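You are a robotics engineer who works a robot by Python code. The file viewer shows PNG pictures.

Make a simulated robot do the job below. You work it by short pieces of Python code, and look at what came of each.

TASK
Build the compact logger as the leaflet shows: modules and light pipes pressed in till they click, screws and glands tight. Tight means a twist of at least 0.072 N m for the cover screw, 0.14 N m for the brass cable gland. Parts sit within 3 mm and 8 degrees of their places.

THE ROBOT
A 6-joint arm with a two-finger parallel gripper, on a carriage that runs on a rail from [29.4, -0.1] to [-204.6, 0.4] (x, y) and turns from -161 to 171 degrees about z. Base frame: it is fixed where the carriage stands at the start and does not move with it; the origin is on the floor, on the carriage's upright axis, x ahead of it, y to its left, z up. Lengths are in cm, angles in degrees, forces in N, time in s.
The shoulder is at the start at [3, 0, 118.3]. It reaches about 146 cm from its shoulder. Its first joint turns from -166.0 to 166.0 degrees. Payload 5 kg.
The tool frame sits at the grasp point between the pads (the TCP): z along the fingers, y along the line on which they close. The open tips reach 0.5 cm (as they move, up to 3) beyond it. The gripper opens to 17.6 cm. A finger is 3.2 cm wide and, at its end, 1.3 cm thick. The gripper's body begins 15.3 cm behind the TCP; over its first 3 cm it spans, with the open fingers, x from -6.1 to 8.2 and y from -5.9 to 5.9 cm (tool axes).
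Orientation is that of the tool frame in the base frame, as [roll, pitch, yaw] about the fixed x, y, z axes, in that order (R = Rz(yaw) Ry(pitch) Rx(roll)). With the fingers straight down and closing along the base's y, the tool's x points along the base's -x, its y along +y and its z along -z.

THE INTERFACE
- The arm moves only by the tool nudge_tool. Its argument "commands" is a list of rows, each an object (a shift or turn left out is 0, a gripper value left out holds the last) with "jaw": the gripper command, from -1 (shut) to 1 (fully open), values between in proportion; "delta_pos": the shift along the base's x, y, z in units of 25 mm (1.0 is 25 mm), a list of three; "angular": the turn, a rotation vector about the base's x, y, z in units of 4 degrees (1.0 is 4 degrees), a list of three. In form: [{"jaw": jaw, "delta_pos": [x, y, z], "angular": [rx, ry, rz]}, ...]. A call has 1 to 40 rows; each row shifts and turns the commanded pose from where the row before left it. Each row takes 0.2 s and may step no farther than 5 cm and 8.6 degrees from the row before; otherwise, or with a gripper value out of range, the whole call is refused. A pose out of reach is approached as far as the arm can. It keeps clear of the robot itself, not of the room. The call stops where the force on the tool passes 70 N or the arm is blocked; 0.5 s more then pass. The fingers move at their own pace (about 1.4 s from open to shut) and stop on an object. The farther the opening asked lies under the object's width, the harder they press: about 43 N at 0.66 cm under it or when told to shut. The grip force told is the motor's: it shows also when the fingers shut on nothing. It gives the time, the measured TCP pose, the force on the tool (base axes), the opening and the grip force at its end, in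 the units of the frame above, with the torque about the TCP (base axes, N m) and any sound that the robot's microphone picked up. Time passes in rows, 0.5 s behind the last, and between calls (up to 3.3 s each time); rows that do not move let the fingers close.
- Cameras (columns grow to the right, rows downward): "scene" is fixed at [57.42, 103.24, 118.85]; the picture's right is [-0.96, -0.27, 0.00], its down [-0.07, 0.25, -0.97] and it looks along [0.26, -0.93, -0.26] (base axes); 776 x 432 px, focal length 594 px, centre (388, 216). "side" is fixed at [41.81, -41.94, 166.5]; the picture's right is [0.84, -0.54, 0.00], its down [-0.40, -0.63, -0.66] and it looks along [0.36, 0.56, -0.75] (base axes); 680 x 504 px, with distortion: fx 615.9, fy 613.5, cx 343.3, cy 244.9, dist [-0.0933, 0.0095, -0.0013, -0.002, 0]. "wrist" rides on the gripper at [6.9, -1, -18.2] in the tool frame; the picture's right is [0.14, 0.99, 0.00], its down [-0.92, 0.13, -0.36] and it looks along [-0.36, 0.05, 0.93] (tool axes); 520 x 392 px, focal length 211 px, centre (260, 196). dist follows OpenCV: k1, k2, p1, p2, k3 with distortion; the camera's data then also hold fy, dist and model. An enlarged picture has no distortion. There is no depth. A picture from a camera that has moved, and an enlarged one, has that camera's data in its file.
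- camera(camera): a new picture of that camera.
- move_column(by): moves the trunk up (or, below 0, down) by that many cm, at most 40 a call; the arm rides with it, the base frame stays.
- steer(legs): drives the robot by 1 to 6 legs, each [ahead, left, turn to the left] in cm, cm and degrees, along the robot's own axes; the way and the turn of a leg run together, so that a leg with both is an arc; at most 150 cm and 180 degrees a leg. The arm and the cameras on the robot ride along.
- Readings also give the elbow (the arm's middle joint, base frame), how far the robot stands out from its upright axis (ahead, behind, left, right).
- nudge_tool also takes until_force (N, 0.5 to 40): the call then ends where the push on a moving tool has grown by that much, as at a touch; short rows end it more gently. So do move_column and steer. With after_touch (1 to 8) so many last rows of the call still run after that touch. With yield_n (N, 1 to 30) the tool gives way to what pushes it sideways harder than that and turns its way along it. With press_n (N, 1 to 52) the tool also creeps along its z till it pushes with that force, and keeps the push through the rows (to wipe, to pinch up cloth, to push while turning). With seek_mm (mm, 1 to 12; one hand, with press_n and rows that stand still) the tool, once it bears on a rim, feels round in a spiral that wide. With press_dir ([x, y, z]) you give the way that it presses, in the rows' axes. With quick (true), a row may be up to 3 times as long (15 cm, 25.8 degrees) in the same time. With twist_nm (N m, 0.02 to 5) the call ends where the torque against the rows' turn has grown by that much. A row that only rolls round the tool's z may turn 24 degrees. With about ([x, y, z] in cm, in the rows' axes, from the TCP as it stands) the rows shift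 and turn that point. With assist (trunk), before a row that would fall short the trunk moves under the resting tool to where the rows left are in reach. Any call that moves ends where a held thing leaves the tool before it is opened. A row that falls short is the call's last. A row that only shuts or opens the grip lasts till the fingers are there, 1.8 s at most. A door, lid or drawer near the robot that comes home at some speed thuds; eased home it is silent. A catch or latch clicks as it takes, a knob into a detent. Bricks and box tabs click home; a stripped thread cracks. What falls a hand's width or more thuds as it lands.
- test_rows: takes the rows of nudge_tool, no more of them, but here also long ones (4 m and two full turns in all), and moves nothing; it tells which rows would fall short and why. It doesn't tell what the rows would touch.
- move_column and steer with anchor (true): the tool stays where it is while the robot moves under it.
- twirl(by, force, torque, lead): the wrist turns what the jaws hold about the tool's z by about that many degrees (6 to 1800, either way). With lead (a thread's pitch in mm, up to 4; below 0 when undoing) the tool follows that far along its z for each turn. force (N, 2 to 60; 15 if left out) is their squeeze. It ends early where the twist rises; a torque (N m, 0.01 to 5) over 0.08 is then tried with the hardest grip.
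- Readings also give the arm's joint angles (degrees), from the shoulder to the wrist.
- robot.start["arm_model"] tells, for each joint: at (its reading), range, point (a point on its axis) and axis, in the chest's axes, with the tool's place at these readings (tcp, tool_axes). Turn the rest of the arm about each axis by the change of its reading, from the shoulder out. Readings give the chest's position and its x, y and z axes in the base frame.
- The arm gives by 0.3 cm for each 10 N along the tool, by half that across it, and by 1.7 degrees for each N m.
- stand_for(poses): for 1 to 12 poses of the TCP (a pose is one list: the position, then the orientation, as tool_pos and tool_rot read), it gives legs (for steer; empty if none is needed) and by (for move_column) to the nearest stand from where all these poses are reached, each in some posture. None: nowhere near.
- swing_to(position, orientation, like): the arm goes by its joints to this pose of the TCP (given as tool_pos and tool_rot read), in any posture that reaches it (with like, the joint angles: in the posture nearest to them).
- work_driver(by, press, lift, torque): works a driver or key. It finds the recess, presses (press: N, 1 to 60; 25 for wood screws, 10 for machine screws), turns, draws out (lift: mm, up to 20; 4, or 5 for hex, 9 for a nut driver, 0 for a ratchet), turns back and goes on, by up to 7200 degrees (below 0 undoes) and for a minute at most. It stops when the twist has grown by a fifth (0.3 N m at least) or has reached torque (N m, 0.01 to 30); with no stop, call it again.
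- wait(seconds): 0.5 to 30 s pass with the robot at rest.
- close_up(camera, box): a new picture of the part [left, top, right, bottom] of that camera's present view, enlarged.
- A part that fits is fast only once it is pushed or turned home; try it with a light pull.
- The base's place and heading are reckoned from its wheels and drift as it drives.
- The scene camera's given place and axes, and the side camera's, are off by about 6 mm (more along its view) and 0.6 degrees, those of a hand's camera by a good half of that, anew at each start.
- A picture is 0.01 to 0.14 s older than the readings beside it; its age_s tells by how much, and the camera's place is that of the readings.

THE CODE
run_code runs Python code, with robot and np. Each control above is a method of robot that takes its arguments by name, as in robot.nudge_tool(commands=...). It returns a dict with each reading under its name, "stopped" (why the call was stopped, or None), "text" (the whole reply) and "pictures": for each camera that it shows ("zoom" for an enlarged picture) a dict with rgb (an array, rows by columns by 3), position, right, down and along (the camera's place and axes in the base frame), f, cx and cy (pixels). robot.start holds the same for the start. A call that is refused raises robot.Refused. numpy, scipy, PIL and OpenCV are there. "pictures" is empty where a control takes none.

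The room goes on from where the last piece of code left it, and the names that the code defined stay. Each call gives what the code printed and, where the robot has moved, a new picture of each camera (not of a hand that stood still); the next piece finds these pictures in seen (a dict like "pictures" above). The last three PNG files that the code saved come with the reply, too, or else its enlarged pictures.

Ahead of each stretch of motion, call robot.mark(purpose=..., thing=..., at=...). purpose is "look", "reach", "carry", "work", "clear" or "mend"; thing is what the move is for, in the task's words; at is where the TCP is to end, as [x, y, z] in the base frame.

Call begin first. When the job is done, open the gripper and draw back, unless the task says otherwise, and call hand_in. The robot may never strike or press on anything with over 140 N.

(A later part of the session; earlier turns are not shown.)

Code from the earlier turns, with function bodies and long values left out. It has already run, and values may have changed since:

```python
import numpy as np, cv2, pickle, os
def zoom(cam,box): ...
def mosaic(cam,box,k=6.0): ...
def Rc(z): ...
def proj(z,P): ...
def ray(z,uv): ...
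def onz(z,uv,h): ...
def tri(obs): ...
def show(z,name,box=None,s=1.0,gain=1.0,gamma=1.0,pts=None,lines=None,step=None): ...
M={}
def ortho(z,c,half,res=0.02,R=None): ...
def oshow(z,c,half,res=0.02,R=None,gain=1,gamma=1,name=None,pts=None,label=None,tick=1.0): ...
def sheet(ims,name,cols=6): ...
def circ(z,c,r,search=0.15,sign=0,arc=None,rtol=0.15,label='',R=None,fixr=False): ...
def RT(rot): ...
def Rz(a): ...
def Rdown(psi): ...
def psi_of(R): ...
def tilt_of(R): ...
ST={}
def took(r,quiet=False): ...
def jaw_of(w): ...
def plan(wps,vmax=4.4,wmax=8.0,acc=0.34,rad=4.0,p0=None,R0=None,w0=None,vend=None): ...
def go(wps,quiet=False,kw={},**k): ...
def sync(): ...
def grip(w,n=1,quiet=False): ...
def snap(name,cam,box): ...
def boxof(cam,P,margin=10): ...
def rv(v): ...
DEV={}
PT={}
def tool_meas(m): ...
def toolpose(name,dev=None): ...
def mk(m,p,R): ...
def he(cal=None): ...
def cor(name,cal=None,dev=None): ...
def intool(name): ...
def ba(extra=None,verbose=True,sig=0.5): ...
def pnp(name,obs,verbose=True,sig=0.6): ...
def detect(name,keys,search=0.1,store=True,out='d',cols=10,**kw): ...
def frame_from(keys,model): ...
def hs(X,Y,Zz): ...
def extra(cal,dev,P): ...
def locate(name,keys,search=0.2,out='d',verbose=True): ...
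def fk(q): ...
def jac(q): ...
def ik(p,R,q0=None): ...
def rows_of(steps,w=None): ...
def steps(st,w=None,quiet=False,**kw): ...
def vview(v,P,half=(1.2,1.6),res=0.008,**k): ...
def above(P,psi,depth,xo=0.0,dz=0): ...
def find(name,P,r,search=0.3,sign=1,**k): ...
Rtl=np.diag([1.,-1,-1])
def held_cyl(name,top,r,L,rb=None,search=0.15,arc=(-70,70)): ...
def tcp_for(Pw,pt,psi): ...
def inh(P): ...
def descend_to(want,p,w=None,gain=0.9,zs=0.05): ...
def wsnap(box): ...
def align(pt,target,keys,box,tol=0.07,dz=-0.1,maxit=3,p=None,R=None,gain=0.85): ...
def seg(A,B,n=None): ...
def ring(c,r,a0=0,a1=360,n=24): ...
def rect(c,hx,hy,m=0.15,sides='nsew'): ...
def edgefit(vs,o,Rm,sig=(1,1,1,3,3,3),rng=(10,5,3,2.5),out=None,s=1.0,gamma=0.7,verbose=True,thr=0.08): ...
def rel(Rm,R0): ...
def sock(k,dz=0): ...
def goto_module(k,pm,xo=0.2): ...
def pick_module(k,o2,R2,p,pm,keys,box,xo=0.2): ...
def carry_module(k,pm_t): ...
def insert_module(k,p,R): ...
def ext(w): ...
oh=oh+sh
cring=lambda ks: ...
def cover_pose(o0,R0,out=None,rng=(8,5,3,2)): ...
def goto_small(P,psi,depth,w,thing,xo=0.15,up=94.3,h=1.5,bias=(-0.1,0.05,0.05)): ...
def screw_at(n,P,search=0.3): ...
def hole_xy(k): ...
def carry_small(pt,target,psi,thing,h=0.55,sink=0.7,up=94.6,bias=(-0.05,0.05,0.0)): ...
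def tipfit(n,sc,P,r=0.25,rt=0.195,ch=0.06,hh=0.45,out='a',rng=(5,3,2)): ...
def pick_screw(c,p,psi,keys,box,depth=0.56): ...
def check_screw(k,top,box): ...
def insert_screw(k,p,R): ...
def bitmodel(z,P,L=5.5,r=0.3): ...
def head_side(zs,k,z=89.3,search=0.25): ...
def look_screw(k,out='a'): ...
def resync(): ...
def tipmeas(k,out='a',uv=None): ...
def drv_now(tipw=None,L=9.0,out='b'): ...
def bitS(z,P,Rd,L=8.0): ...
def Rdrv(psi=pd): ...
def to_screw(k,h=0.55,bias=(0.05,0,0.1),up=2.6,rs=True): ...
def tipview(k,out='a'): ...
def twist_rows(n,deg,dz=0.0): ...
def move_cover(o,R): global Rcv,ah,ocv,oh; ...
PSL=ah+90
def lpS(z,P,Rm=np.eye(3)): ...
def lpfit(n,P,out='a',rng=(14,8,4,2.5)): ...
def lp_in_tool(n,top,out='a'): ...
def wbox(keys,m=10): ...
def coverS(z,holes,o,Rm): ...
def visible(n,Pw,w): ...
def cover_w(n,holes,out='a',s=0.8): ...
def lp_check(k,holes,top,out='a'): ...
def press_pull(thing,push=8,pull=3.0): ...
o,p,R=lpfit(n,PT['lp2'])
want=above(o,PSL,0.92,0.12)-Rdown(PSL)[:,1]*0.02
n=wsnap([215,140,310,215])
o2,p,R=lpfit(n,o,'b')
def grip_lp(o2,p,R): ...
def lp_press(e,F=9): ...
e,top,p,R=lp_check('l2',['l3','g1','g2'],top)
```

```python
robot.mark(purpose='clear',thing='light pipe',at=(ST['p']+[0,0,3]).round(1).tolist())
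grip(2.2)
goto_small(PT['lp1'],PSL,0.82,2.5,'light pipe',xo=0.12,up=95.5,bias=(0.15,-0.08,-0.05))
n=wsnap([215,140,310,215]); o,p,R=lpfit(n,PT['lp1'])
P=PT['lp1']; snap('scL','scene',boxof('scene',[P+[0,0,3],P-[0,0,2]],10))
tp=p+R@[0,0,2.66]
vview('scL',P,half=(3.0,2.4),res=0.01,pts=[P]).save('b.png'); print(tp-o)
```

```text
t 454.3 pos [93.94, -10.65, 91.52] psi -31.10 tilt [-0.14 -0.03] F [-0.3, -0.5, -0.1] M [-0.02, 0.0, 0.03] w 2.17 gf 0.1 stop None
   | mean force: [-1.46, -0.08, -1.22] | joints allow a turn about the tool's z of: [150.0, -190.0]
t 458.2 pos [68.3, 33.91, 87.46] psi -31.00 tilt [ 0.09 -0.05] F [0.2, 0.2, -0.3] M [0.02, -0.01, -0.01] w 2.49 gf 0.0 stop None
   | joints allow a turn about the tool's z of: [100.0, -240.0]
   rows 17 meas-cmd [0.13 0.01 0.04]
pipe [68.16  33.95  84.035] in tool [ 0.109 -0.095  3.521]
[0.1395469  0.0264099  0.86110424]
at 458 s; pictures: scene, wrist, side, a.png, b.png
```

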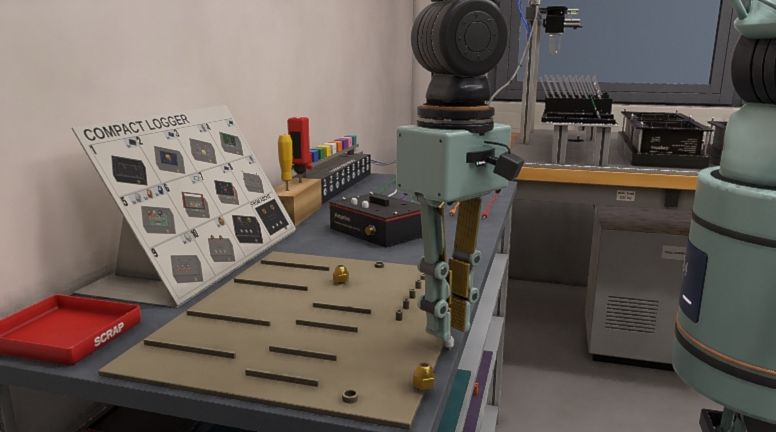

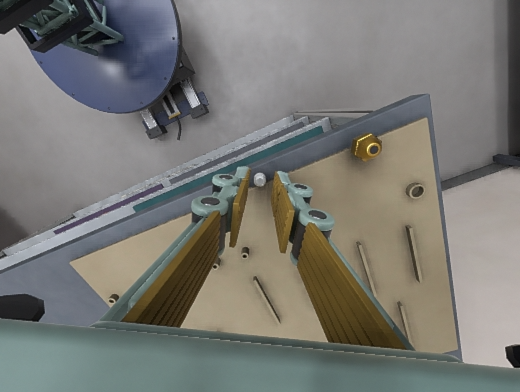

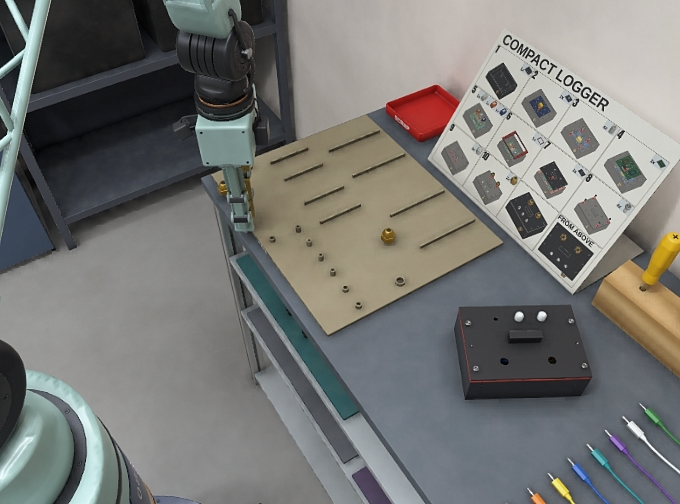

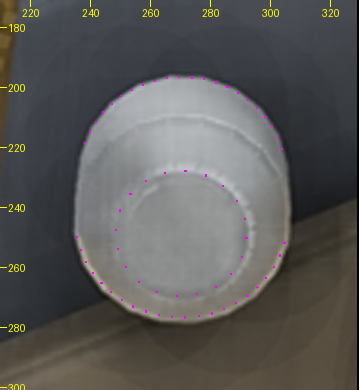

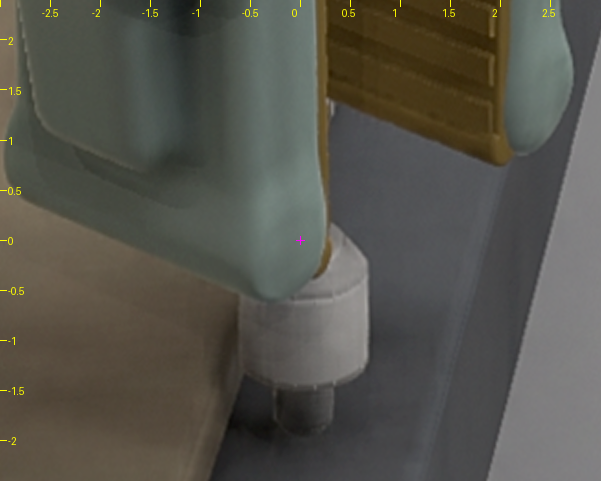

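```python
zc=cor('scL'); d_=P-zc['position']; d_[2]=0; d_/=np.linalg.norm(d_); er=np.cross(d_,[0,0,1])
def vv(Q):
    r_=Q-zc['position']; t=((P-zc['position'])@d_)/(r_@d_); X=zc['position']+r_*t-P; return np.array([X@er,X[2]])
for s in (1,-1): print(vv(p+R@[1.7,s*1.245+0.02,ext(2.49)]).round(2))
```

```text
[ 0.39 -0.28]
[2.   0.68]
at 458 s; pictures: none, as the robot has not moved
```

```python
want=above(o,PSL,0.82,0.12)-Rdown(PSL)[:,1]*0.02
print(want-p)
descend_to(want,p,gain=0.6,zs=0.02)
n=wsnap([215,140,310,215]); o2,p,R=lpfit(n,o,'b')
```

```text
[-0.03995229 -0.11015906 -1.68109034]
t 459.6 pos [68.32, 33.97, 85.8] psi -31.00 tilt [0. 0.] F [0.1, 1.2, -0.1] M [0.0, 0.02, 0.0] w 2.49 gf 0.1 stop None
   | joints allow a turn about the tool's z of: [100.0, -240.0]
   rows 5 meas-cmd [0.18 0.13 0.04]
pipe [68.11  33.994 84.035] in tool [ 0.178 -0.082  1.69 ]
at 460 s; pictures: scene, wrist, side, b.png
```

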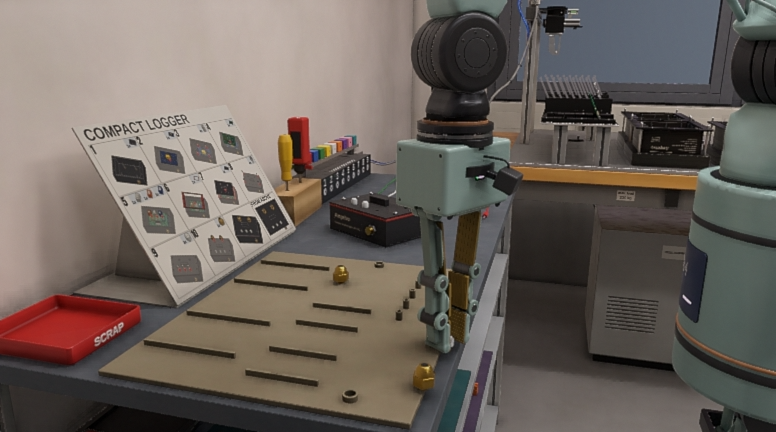

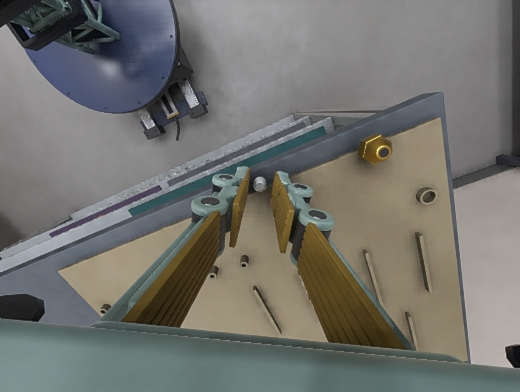

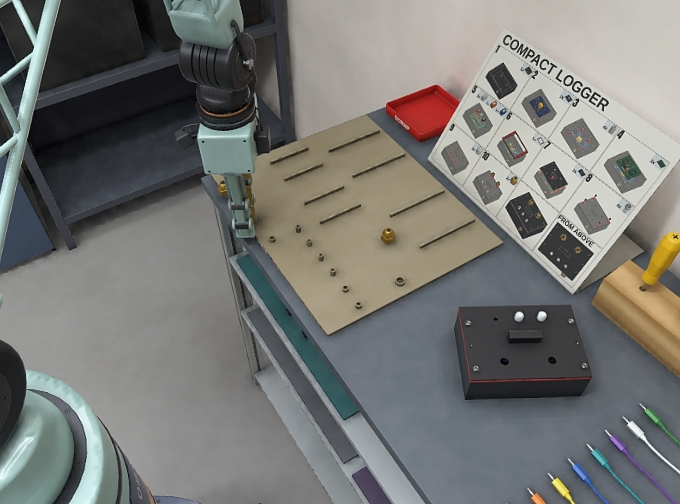

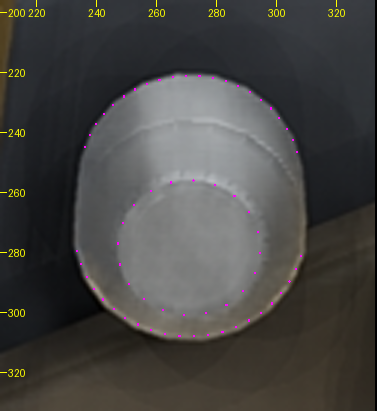

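```python
nGl1=wsnap([345,120,410,180]); oG=o2.copy()
top=grip_lp(o2,p,R)
top[2]=1.8
n=wsnap([235,160,290,205]); top=lp_in_tool(n,top,'b')
carry_small(top+[0,0,1.87],PT['Cl3'],PSL,'light pipe',h=0.55,sink=0.6,up=94.2,bias=(0.17,0.05,0.05))
e,top,p,R=lp_check('l3',['g1','g2'],top)
```

```text
t 461.5 pos [68.39, 33.89, 85.82] psi -31.00 tilt [0. 0.] F [0.4, 0.6, -0.5] M [-0.03, 0.02, 0.02] w 1.28 gf 26.4 stop None
   | mean force: [-0.36, 0.02, -0.12] | joints allow a turn about the tool's z of: [100.0, -240.0]
top in tool [0.1578068  0.04549762 1.68976608]
t 465.5 pos [90.64, -8.76, 92.73] psi -31.00 tilt [0. 0.] F [0.1, -1.0, 0.2] M [-0.01, 0.0, 0.01] w 1.28 gf 25.7 stop None
   | joints allow a turn about the tool's z of: [150.0, -190.0]
   rows 18 meas-cmd [0.12 0.04 0.11]
edgefit dx [-0.002 -0.026  0.034 -0.014 -0.007 -0.05 ] [(97, 0.24)]
tip-hole [-0.019 -0.115  0.486] scene-right part 0.051 top in tool [0.09  0.022 1.8  ]
at 466 s; pictures: scene, wrist, side, b.png, a.png
```

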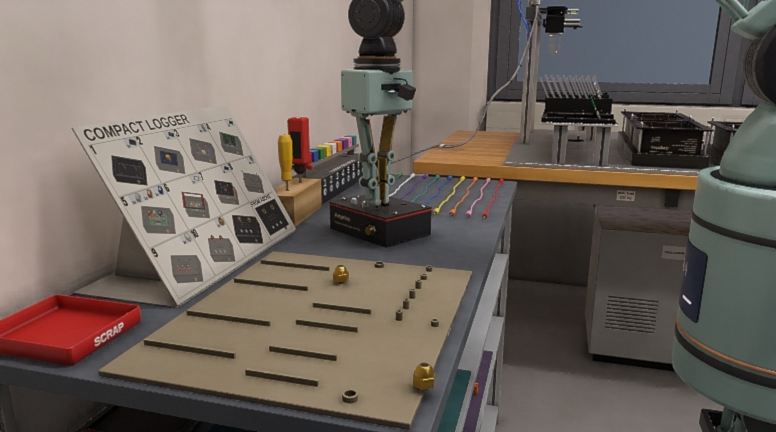

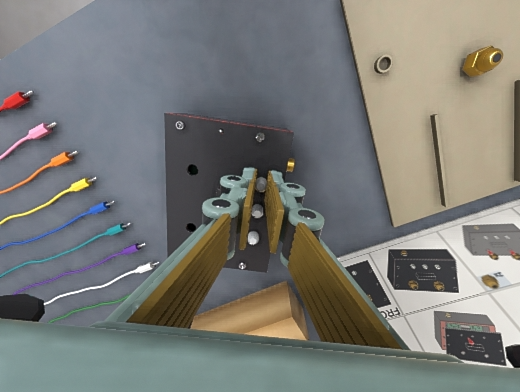

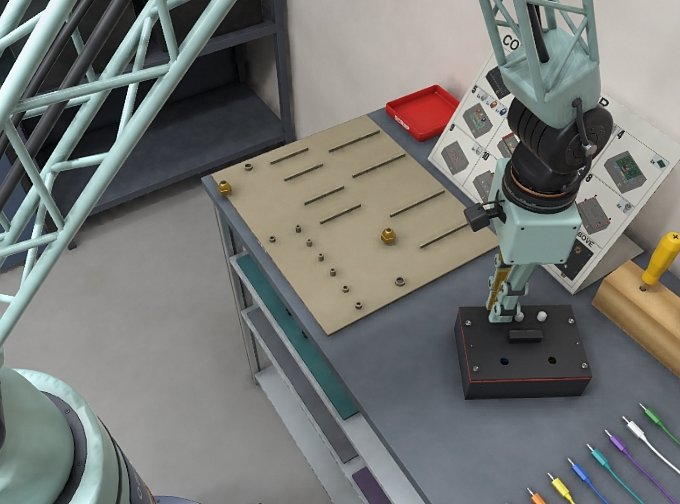

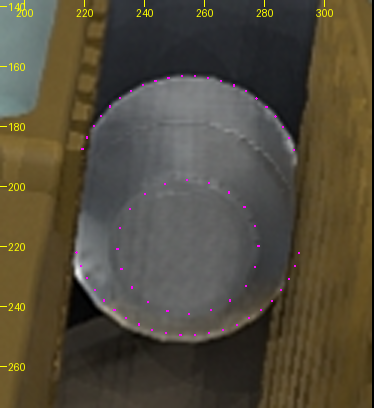

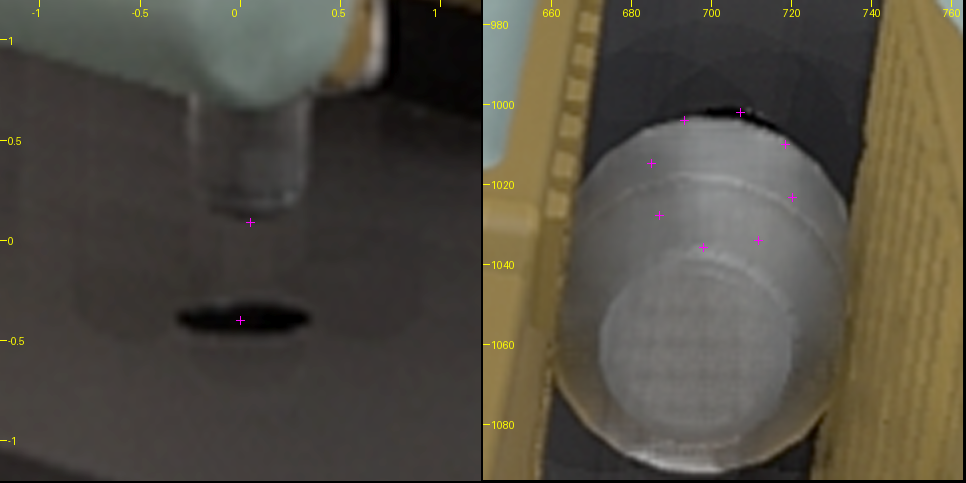

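```python
e=np.array([-0.02,-0.11,0.57]); top[2]=1.69
lp_press(e)
e,top,p,R=lp_check('l3',['g1','g2'],top)
```

```text
t 468.8 pos [90.67, -8.7, 91.35] psi -31.10 tilt [-0.22  0.02] F [-1.1, -0.6, 1.2] M [0.03, 0.16, 0.03] w 1.28 gf 25.4 stop stopped in row 13: the force on the tool changed by as much as was asked; the commanded pose now lies on the row's line, as far along as the tool got
   | joints allow a turn about the tool's z of: [150.0, -190.0] | heard: snap | stopped in row 13: the force on the tool changed by as much as was asked; the commanded pose now lies on the row's line, as far along as the tool got
   meas-cmd [0.14 0.04 0.46]
stem depth 0.8100000000000097
t 470.1 pos [90.67, -8.71, 91.35] psi -31.10 tilt [-0.17  0.1 ] F [-1.1, 3.8, -2.5] M [0.03, 0.01, -0.01] w 1.28 gf 25.3 stop None
   | mean force: [-1.62, 3.93, -2.27] | joints allow a turn about the tool's z of: [150.0, -190.0]
   meas-cmd [ 0.14  0.03 -0.19]
pull rose 0.00 of 0.19
edgefit dx [ 0.032 -0.087 -0.016 -0.009  0.004 -0.022] [(95, 0.25)]
tip-hole [-0.017 -0.008 -0.66 ] scene-right part 0.018 top in tool [0.137 0.024 1.69 ]
at 470 s; pictures: scene, wrist, side, a.png
```

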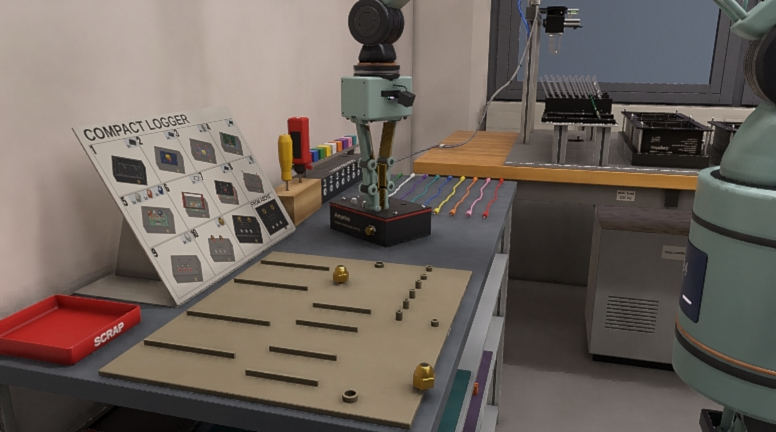

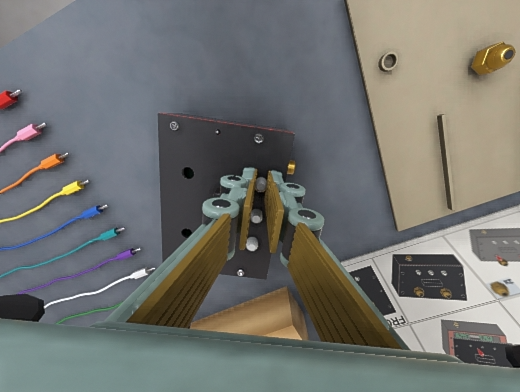

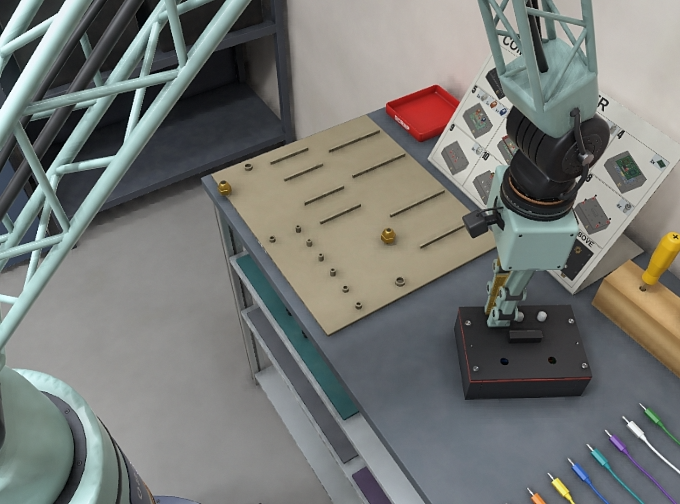

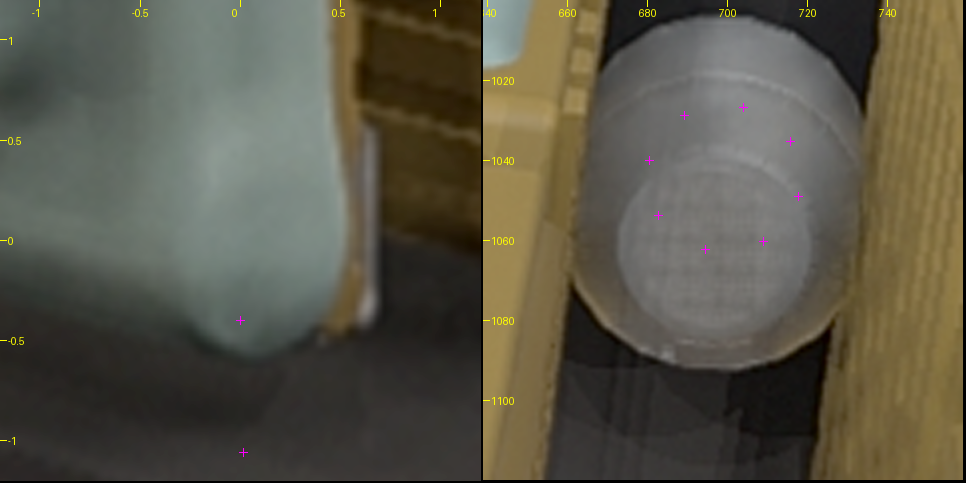

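```python
G1,G2=PT['gland1top'],PT['gland2top']
snap('scG1','scene',boxof('scene',[G1+[0,0,1],G1-[0,0,3.5]],12)); snap('scG2','scene',boxof('scene',[G2+[0,0,1],G2-[0,0,3.5]],12))
snap('sdG1','side',boxof('side',[G1+[0,0,1],G1-[0,0,3.5]],12)); snap('sdG2','side',boxof('side',[G2+[0,0,1],G2-[0,0,3.5]],12))
ims=[vview('scG1',G1-[0,0,1.45],half=(1.9,1.9),pts=[G1]),vview('scG2',G2-[0,0,1.45],half=(1.9,1.9),pts=[G2]),
     oshow(cor(nGl1),G1-[0,0,1.35],1.9,0.008,gamma=0.8,pts=[G1]),oshow(cor('sdG2'),G2-[0,0,1.35],1.9,0.008,gamma=0.8,pts=[G2])]
sheet(ims,'a',4)
```

```text
at 470 s; pictures: a.png
```

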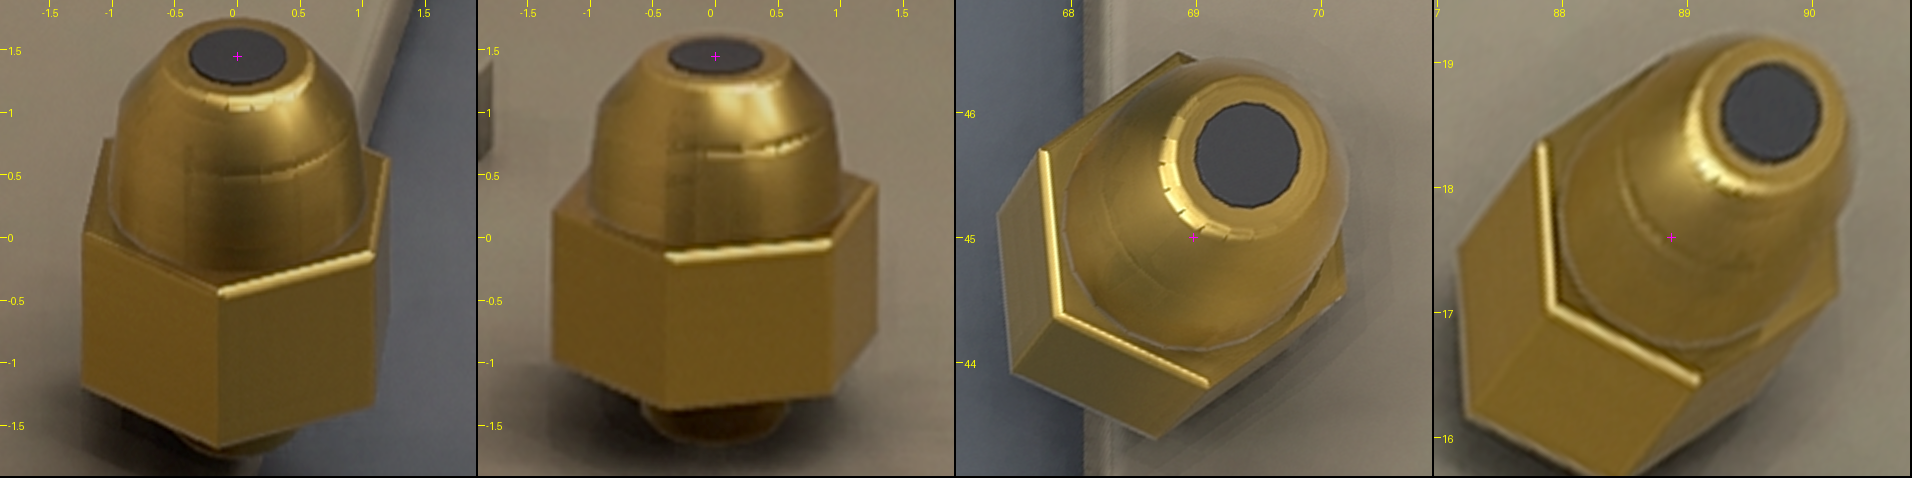

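```python
def hexS(z,P,Rm,AF=2.36,zt=-1.35,zb=-2.45,dome=True):
    """P top centre; flats' normals at 0,60.. deg of Rm"""
    cam=Rm.T@(z['position']-P); S=[]; rc=AF/np.sqrt(3)
    C=[np.array([rc*np.cos(np.radians(30+60*i)),rc*np.sin(np.radians(30+60*i)),0]) for i in range(6)]
    vis=[(cam[:2]@[np.cos(np.radians(60*i)),np.sin(np.radians(60*i))])>AF/2 for i in range(6)]
    for i in range(6):
        A,B=C[i-1],C[i]; A2,B2=A+(B-A)*0.1,B+(A-B)*0.1
        if vis[i]: S+=[seg(A2+[0,0,zt],B2+[0,0,zt],n=9),seg(A2+[0,0,zb],B2+[0,0,zb],n=9)]
        if vis[i] or vis[(i+1)%6]: S.append(seg(B+[0,0,zt-0.1],B+[0,0,zb+0.1],n=7))
    if dome: S.append(ring((0,0,0),0.395,n=24))
    return np.vstack(S)
GP={}
for k,vs,a0 in (('gland1top',['scG1',nGl1,'sdG1'],5),('gland2top',['scG2','sdG2'],4)):
    P=PT[k]; Rm=Rz(a0)
    o,Rm=edgefit([(cor(v),hexS(cor(v),P,Rm)) for v in vs],P,Rm,sig=(.1,.1,.1,.3,.3,6),rng=(6,4,2.5),out='a' if k[5]=='1' else 'b',s=2.5,gamma=0.8)
    GP[k]=(o,np.degrees(np.arctan2(Rm[1,0],Rm[0,0]))); print(k,o.round(3),GP[k][1])
# roll axis from earlier vision/encoder differences
rows=[];ys=[]
for v,d in DEV.items():
    if v in M and M[v]['cam']=='wrist' and abs(d[:3]).max()<0.45:
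        p,R=M[v]['tm'] if 'tm' in M[v] else tool_meas(M[v])
        if np.linalg.norm(p[:2]-oh[:2])<13 and p[2]<96: rows.append((psi_of(R),R,d))
ps=np.array([r[0] for r in rows]); print(len(rows),np.unique(np.round(ps/10)*10,return_counts=True))
A=np.vstack([np.c_[r[1][:2,:2],np.eye(2)] for r in rows]); y=np.concatenate([r[2][:2] for r in rows])
x,*_=np.linalg.lstsq(A,y,rcond=None); s=np.std(y-A@x); print(x.round(3),(s*np.sqrt(np.diag(np.linalg.inv(A.T@A)))).round(3),s)
```

```text
edgefit dx [0.025 0.034 0.159 0.025 0.218 0.535] [(79, 0.5), (62, 0.84), (85, 0.74)]
gland1top [68.999 45.038 86.056] 5.535357847778453
edgefit dx [0.019 0.003 0.175 0.029 0.063 0.511] [(85, 0.53), (93, 0.77)]
gland2top [88.892 17.605 86.074] 4.510552002400776
52 (array([-120.,  -30.]), array([40, 12]))
[-0.042  0.002  0.028  0.024] [0.009 0.009 0.009 0.009] 0.040279878299784896
at 470 s; pictures: a.png, b.png
```

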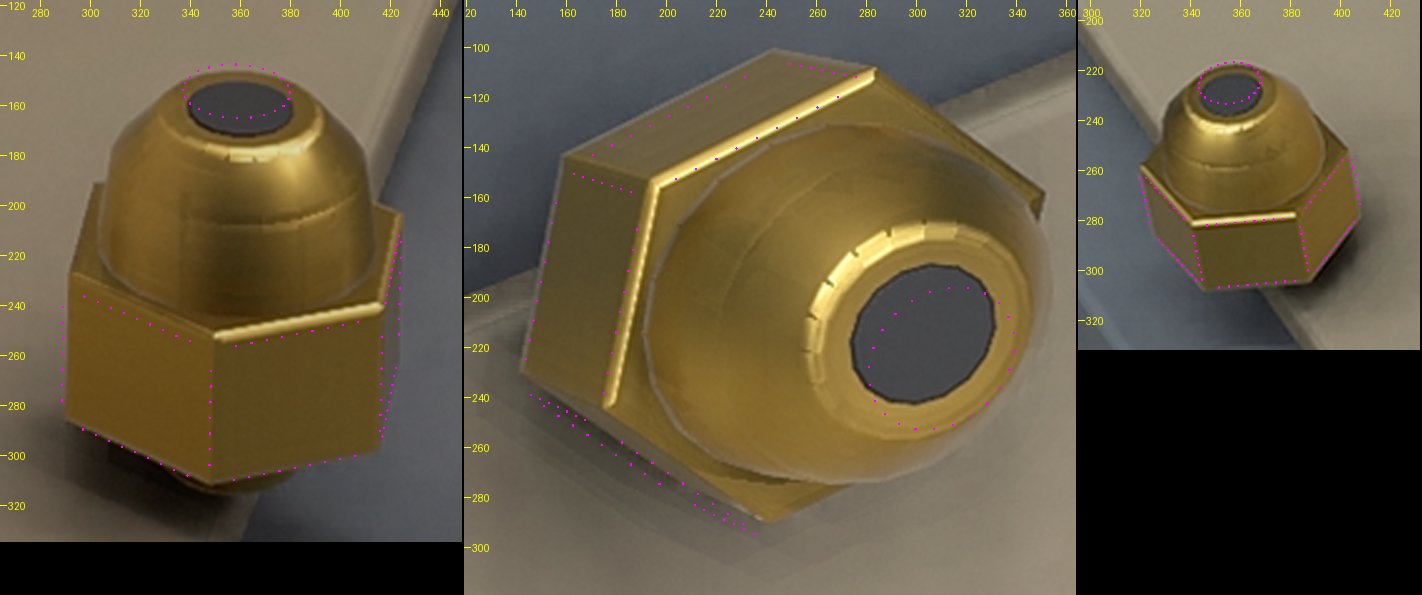

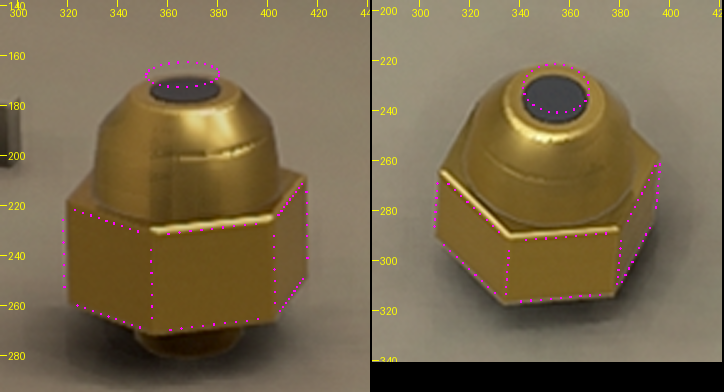

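```python
GD=dict(AF=2.3,zt=-1.10,zb=-2.28)
for k,vs,a0 in (('gland1top',['scG1',nGl1,'sdG1'],5),('gland2top',['scG2','sdG2'],4.5)):
    P=PT[k]; Rm=Rz(a0)
    o,Rm=edgefit([(cor(v),hexS(cor(v),P,Rm,**GD)) for v in vs],P,Rm,sig=(.1,.1,.1,.3,.3,6),rng=(6,4,2.5),out='a' if k[5]=='1' else 'b',s=2.5,gamma=0.8)
    GP[k]=(o,np.degrees(np.arctan2(Rm[1,0],Rm[0,0]))); print(k,o.round(3),GP[k][1])
snap('sdE','side',[445,280,610,400]); snap('scE','scene',[320,175,440,246])
```

```text
edgefit dx [0.008 0.046 0.003 0.192 0.025 0.45 ] [(98, 1.02), (62, 1.52), (98, 0.44)]
gland1top [68.981 45.048 85.9  ] 5.450137532856589
edgefit dx [ 0.012 -0.006 -0.006 -0.075  0.08  -0.38 ] [(104, 0.69), (104, 0.54)]
gland2top [88.885 17.595 85.893] 4.119729777286864
at 470 s; pictures: a.png, b.png
```

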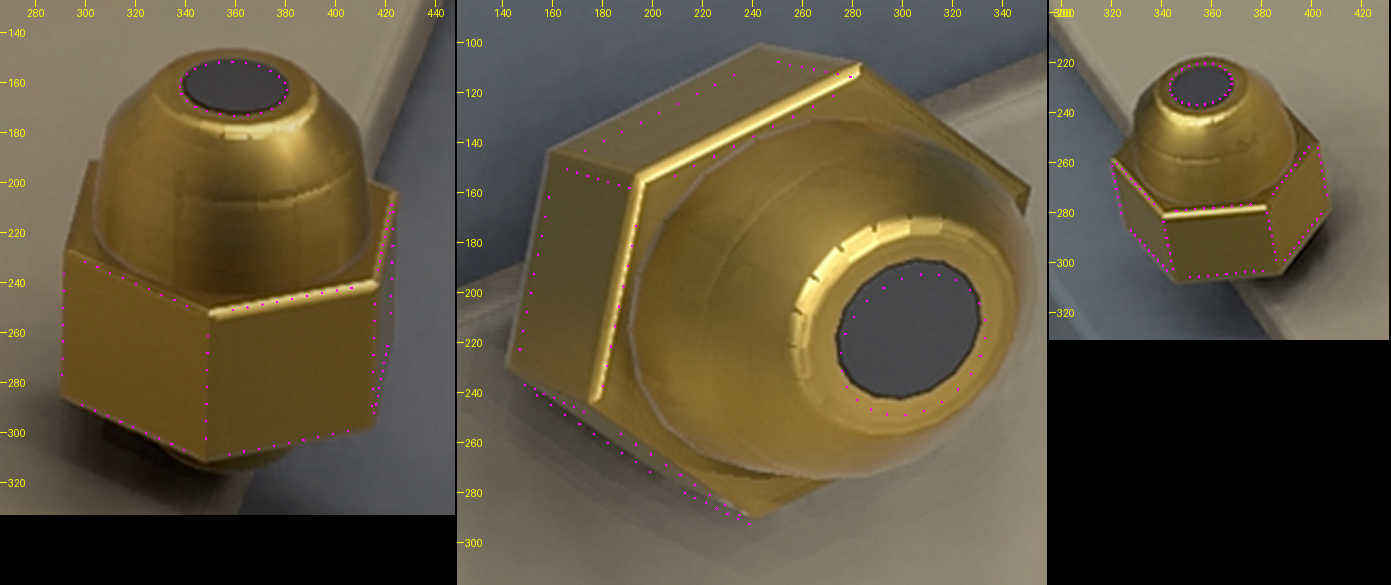

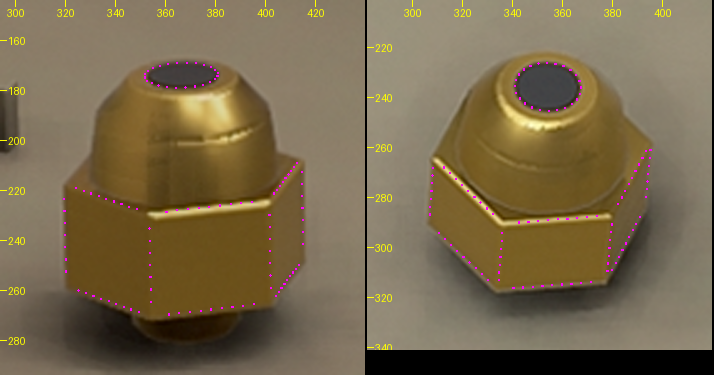

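```python
robot.mark(purpose='clear',thing='light pipe',at=(ST['p']+[0,0,3]).round(1).tolist())
grip(2.2)
Pg,ag=GP['gland2top']; PSG=ag+30
g=above(Pg,PSG,1.8,0.06)-np.array([0.13,0.05,0.03])
robot.mark(purpose='reach',thing='brass cable gland',at=g.round(1).tolist())
c=ST['cp']
go([(np.r_[c[:2],95.5],None,None),(np.r_[g[:2],93.5],PSG,3.4),(g+[0,0,2.4],None,3.4)],rad=[1.8,2.5],vend=0.5)
def gl_fit(n,P,a,out='a',rng=(14,8,4,2.5),sig=(.4,.4,.001,.001,.001,3)):
    z=cor(n); S=np.vstack([hexS(z,P,Rz(a),**GD),ring((0,0,0),0.395,n=24)])
    o,Rm=edgefit([(z,S)],P,Rz(a),sig=sig,rng=rng,out=out,s=2.5,gamma=0.8,verbose=False)
    p,R=toolpose(n); a2=a+rel(Rm,Rz(a))[2]
    print('gland',o.round(3),'yaw %.1f'%a2,'in tool',((o-p)@R).round(3),'yaw vs pads %.1f'%((a2-psi_of(R)-90+30)%60-30)); return o,a2,p,R
n=wsnap([225,150,300,215]); o,a2,p,R=gl_fit(n,Pg,ag)
snap('sdE','side',[445,280,610,400]); snap('scE','scene',[320,175,440,246])
sheet([vview('scE',PT['C'+k]+[0,0,0.4],half=(1.0,1.1),res=0.006,pts=[PT['C'+k]],label=k) for k in ('l1','l2','l3')],'b',3)
```

```text
t 471.2 pos [90.67, -8.71, 91.35] psi -31.10 tilt [-0.17  0.1 ] F [0.2, 0.1, -0.4] M [0.0, -0.01, 0.01] w 2.15 gf 0.1 stop None
   | mean force: [-0.15, 0.04, -0.21] | joints allow a turn about the tool's z of: [150.0, -190.0]
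t 474.4 pos [89.07, 17.59, 89.11] psi 34.30 tilt [0.08 0.06] F [0.7, -0.3, 0.0] M [-0.04, 0.05, 0.0] w 3.41 gf 0.1 stop None
   | joints allow a turn about the tool's z of: [190.0, -150.0]
   rows 14 meas-cmd [ 0.27  0.01 -0.01]
gland [88.915 17.621 85.893] yaw 4.4 in tool [0.164 0.064 3.198] yaw vs pads 0.1
at 474 s; pictures: scene, wrist, side, a.png, b.png
```

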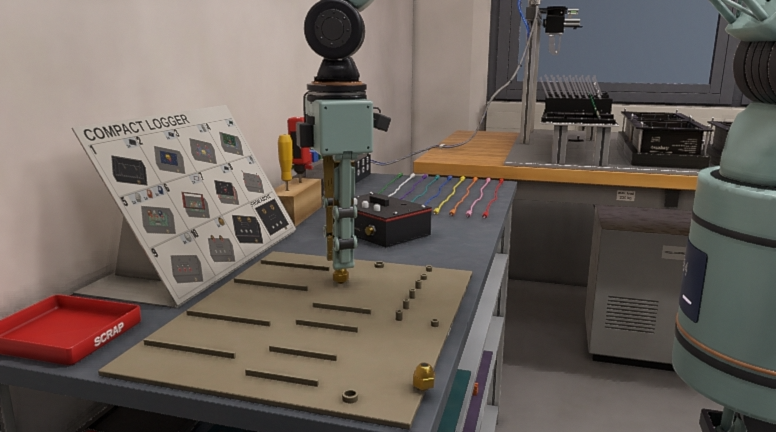

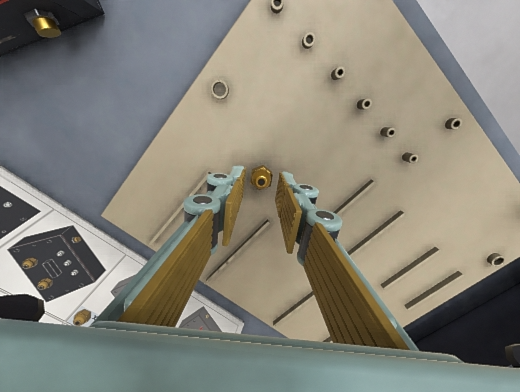

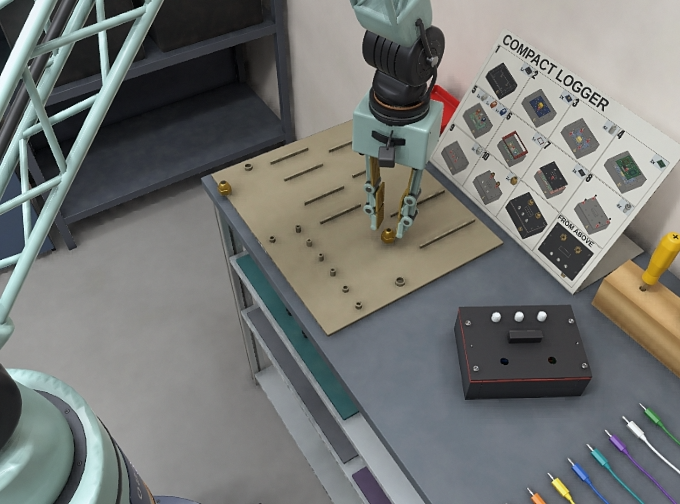

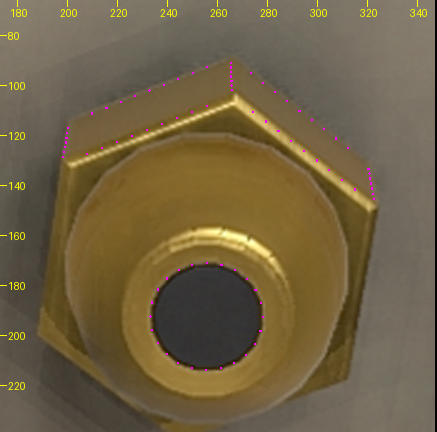

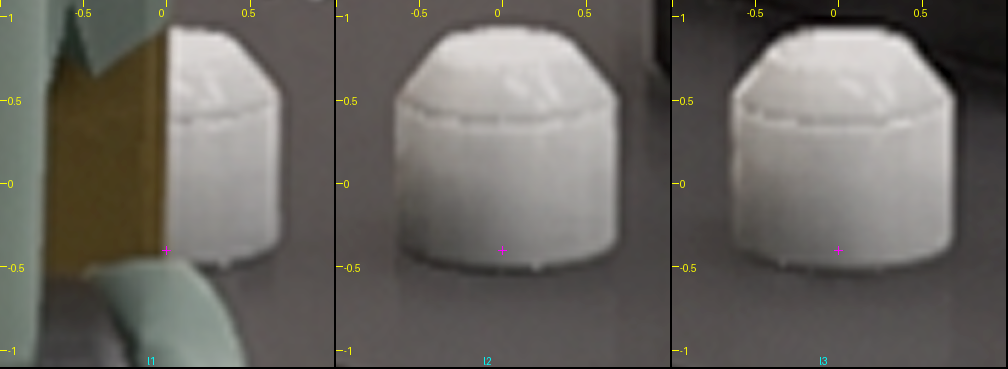

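```python
want=above(o,PSG,1.8,0.06)-Rdown(PSG)[:,1]*0.02
print(want-p)
descend_to(want,p,gain=0.7,zs=0.02,w=3.1)
n=wsnap([225,150,300,220]); o2,a2,p,R=gl_fit(n,o,a2)
```

```text
[-0.10575796 -0.01806369 -2.33845092]
t 476.0 pos [89.02, 17.41, 86.71] psi 34.30 tilt [-0.06  0.08] F [0.4, 0.0, -0.4] M [0.01, 0.02, 0.01] w 3.06 gf 0.1 stop None
   | joints allow a turn about the tool's z of: [190.0, -150.0]
   rows 6 meas-cmd [ 0.29 -0.16 -0.09]
gland [88.854 17.569 85.893] yaw 3.3 in tool [0.092 0.168 0.848] yaw vs pads -1.0
at 476 s; pictures: scene, wrist, side, a.png
```

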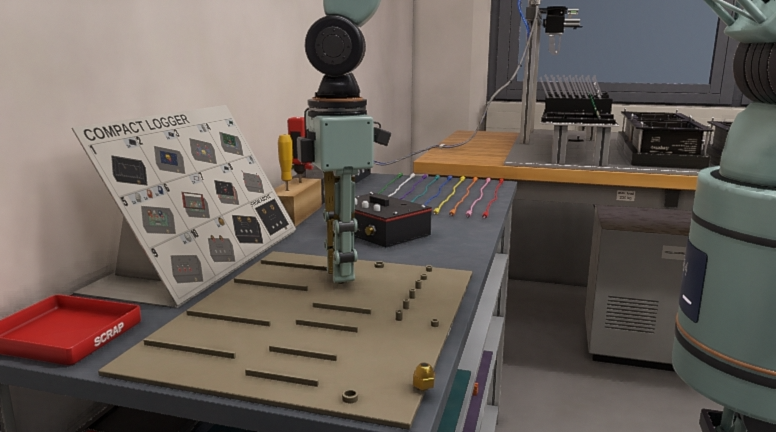

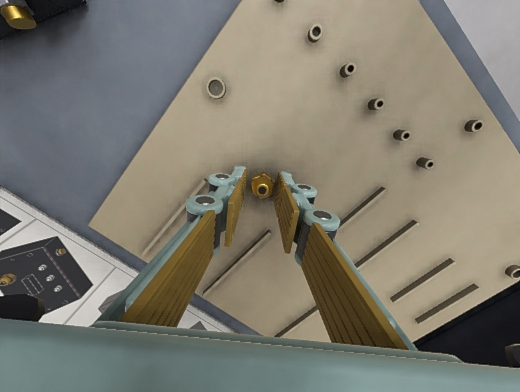

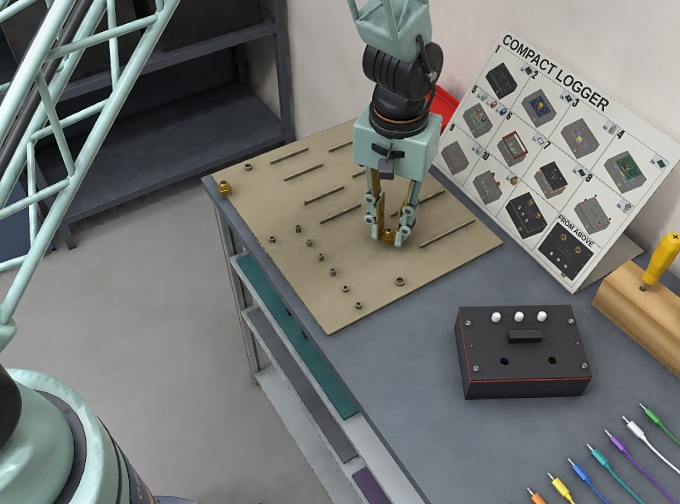

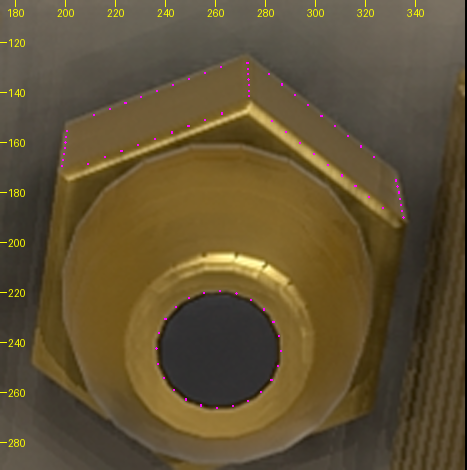

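```python
def gl_in_tool(n,top,out='b'):
    z=intool(n); Rm=Rtl@Rz(90); S=np.vstack([hexS(z,np.array(top),Rm,**GD),ring((0,0,0),0.395,n=24)])
    o,R2=edgefit([(z,S)],top,Rm,sig=(.3,.3,.001,.001,.001,2),rng=(8,4,2.5),out=out,s=2.5,gamma=0.8,verbose=False)
    return o
def grip_gl(o2,p,R):
    q=(o2-p)@R; dy=q[1]-0.025; dx=q[0]-0.06
    if abs(dy)>0.07 or abs(dx)>0.07:
        steps([(R[:,1]*dy+R[:,0]*dx)*0.7,[0,0,0]],w=2.75,quiet=True)
    grip(1.55)
    n=wsnap([225,150,300,220]); top=gl_in_tool(n,[q[0],0.025,q[2]]); print('top in tool',top)
    return top
top=grip_gl(o2,p,R)
LG=2.92
carry_small(top+[0,0,LG],PT['Cg1'],152,'brass cable gland',h=0.5,sink=0.3,up=95.2,bias=(0.17,0.03,0.05))
def gl_check(k,holes,top,out='a',wb=[145,60,375,290]):
    n=wsnap(wb); p,R=cover_w(n,holes,out='c',s=0.6); top=gl_in_tool(n,top,None)
    P=PT['C'+k]; tip=p+R@(top+[0,0,LG]); e=tip-P
    snap('scL','scene',boxof('scene',[P+[0,0,3],P-[0,0,1]],10)); snap('sdL','side',boxof('side',[P+[0,0,3],P-[0,0,1]],10))
    print('tip-hole',e.round(3),'top in tool',top.round(3))
    for v in ('scL','sdL'):
        dd=P-cor(v)['position']; dd[2]=0; dd/=np.linalg.norm(dd); print(v,'right part %.3f'%(e@np.cross(dd,[0,0,1])))
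    sheet([vview(v,P+[0,0,0.6],half=(1.8,1.5),res=0.006,pts=[P,tip]) for v in ('scL','sdL')],out,2)
    return e,top,p,R
e,top,p,R=gl_check('g1',['g2'],top)
```

```text
t 477.3 pos [88.86, 17.51, 86.58] psi 34.30 tilt [-0.06  0.08] F [-0.5, 0.7, -0.4] M [0.0, -0.02, -0.01] w 2.68 gf 40.2 stop None
   | mean force: [-0.04, 0.23, 0.25] | joints allow a turn about the tool's z of: [190.0, -150.0]
top in tool [-0.02697273  0.04055375  0.84833801]
t 481.8 pos [92.95, -19.01, 92.54] psi 152.10 tilt [-0.14 -0.04] F [0.3, -0.2, -1.4] M [-0.01, 0.0, -0.02] w 2.68 gf 40.4 stop None
   | joints allow a turn about the tool's z of: [340.0, 0.0]
   rows 21 meas-cmd [ 0.27 -0.12 -0.13]
edgefit dx [ 0.12  -0.037 -0.021 -0.012 -0.003 -0.051] [(70, 0.02)]
tip-hole [ 0.024 -0.008  0.383] top in tool [-0.022  0.039  0.848]
scL right part -0.021
sdL right part 0.017
at 482 s; pictures: scene, wrist, side, b.png, c.png, a.png
```

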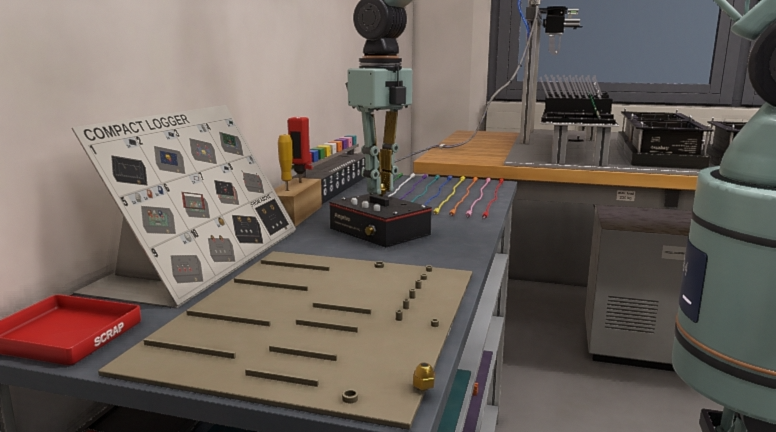

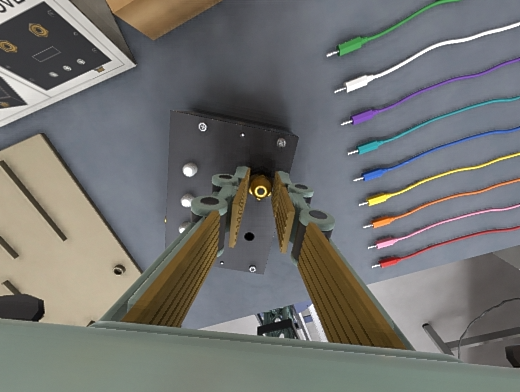

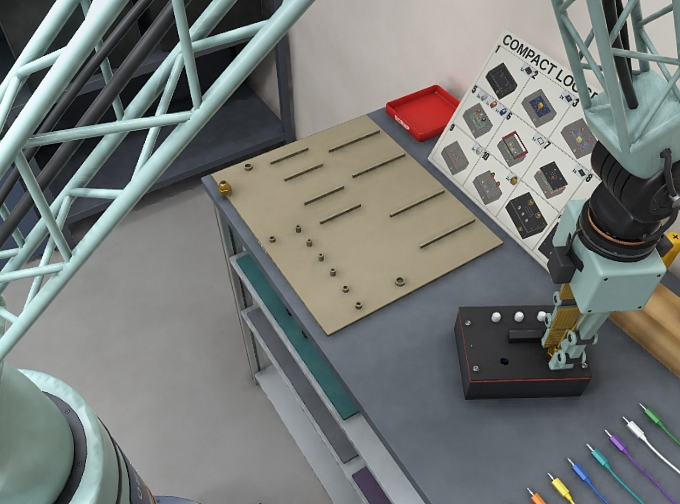

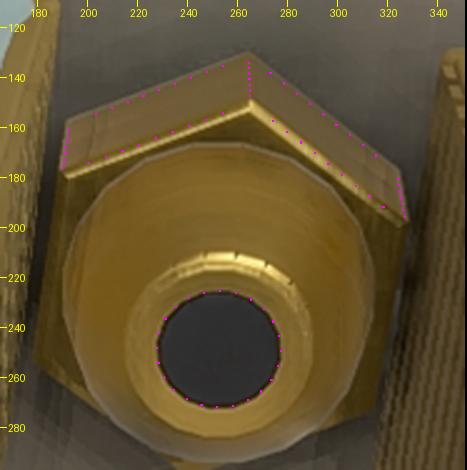

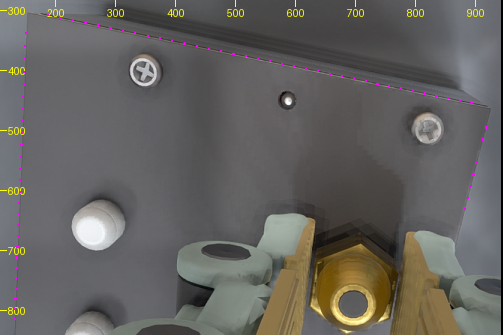

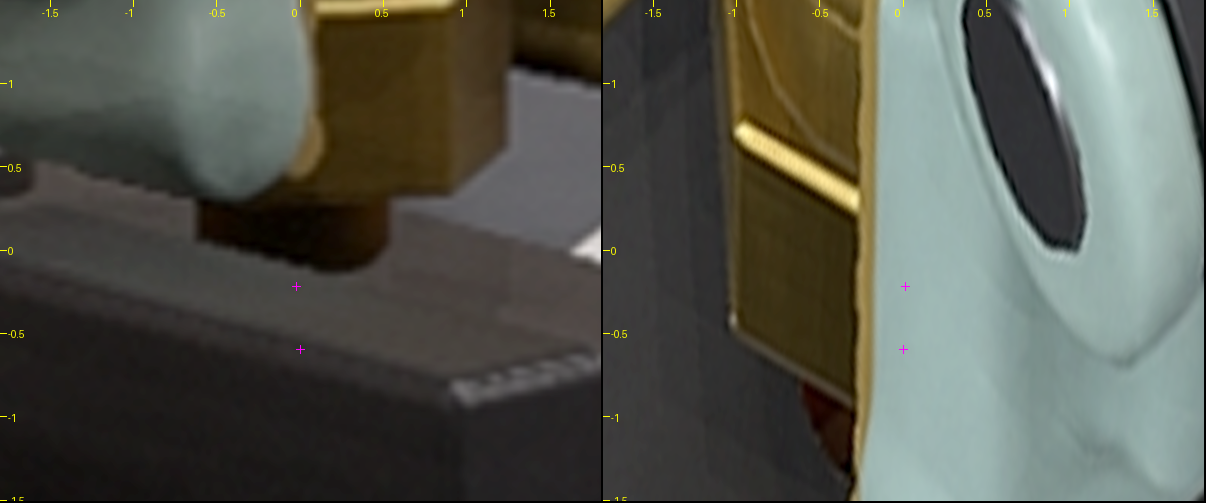

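```python
z0=ST['p'][2]
robot.mark(purpose='carry',thing='brass cable gland',at=(ST['p']-[0,0,0.8]).round(1).tolist())
steps([[-0.015,0,-0.15],[-0.01,0,-0.15]]+[[0,0,-0.12]]*10,until_force=3)
print('sunk',z0-ST['p'][2])
e,top,p,R=gl_check('g1',['g2'],top)
```

```text
t 483.3 pos [92.74, -18.98, 91.98] psi 152.10 tilt [-0.05 -0.09] F [0.8, -0.3, 0.1] M [-0.04, 0.0, -0.02] w 2.68 gf 40.3 stop stopped in row 5: the force on the tool changed by as much as was asked; the commanded pose now lies on the row's line, as far along as the tool got
   | joints allow a turn about the tool's z of: [340.0, 0.0] | stopped in row 5: the force on the tool changed by as much as was asked; the commanded pose now lies on the row's line, as far along as the tool got
   meas-cmd [ 0.08 -0.09  0.81]
sunk 0.5600000000000023
edgefit dx [ 0.124 -0.082 -0.021 -0.015 -0.002 -0.035] [(69, 0.02)]
tip-hole [-0.022  0.004 -0.208] top in tool [-0.002  0.036  0.848]
scL right part 0.020
sdL right part -0.013
at 483 s; pictures: scene, wrist, side, c.png, a.png
```

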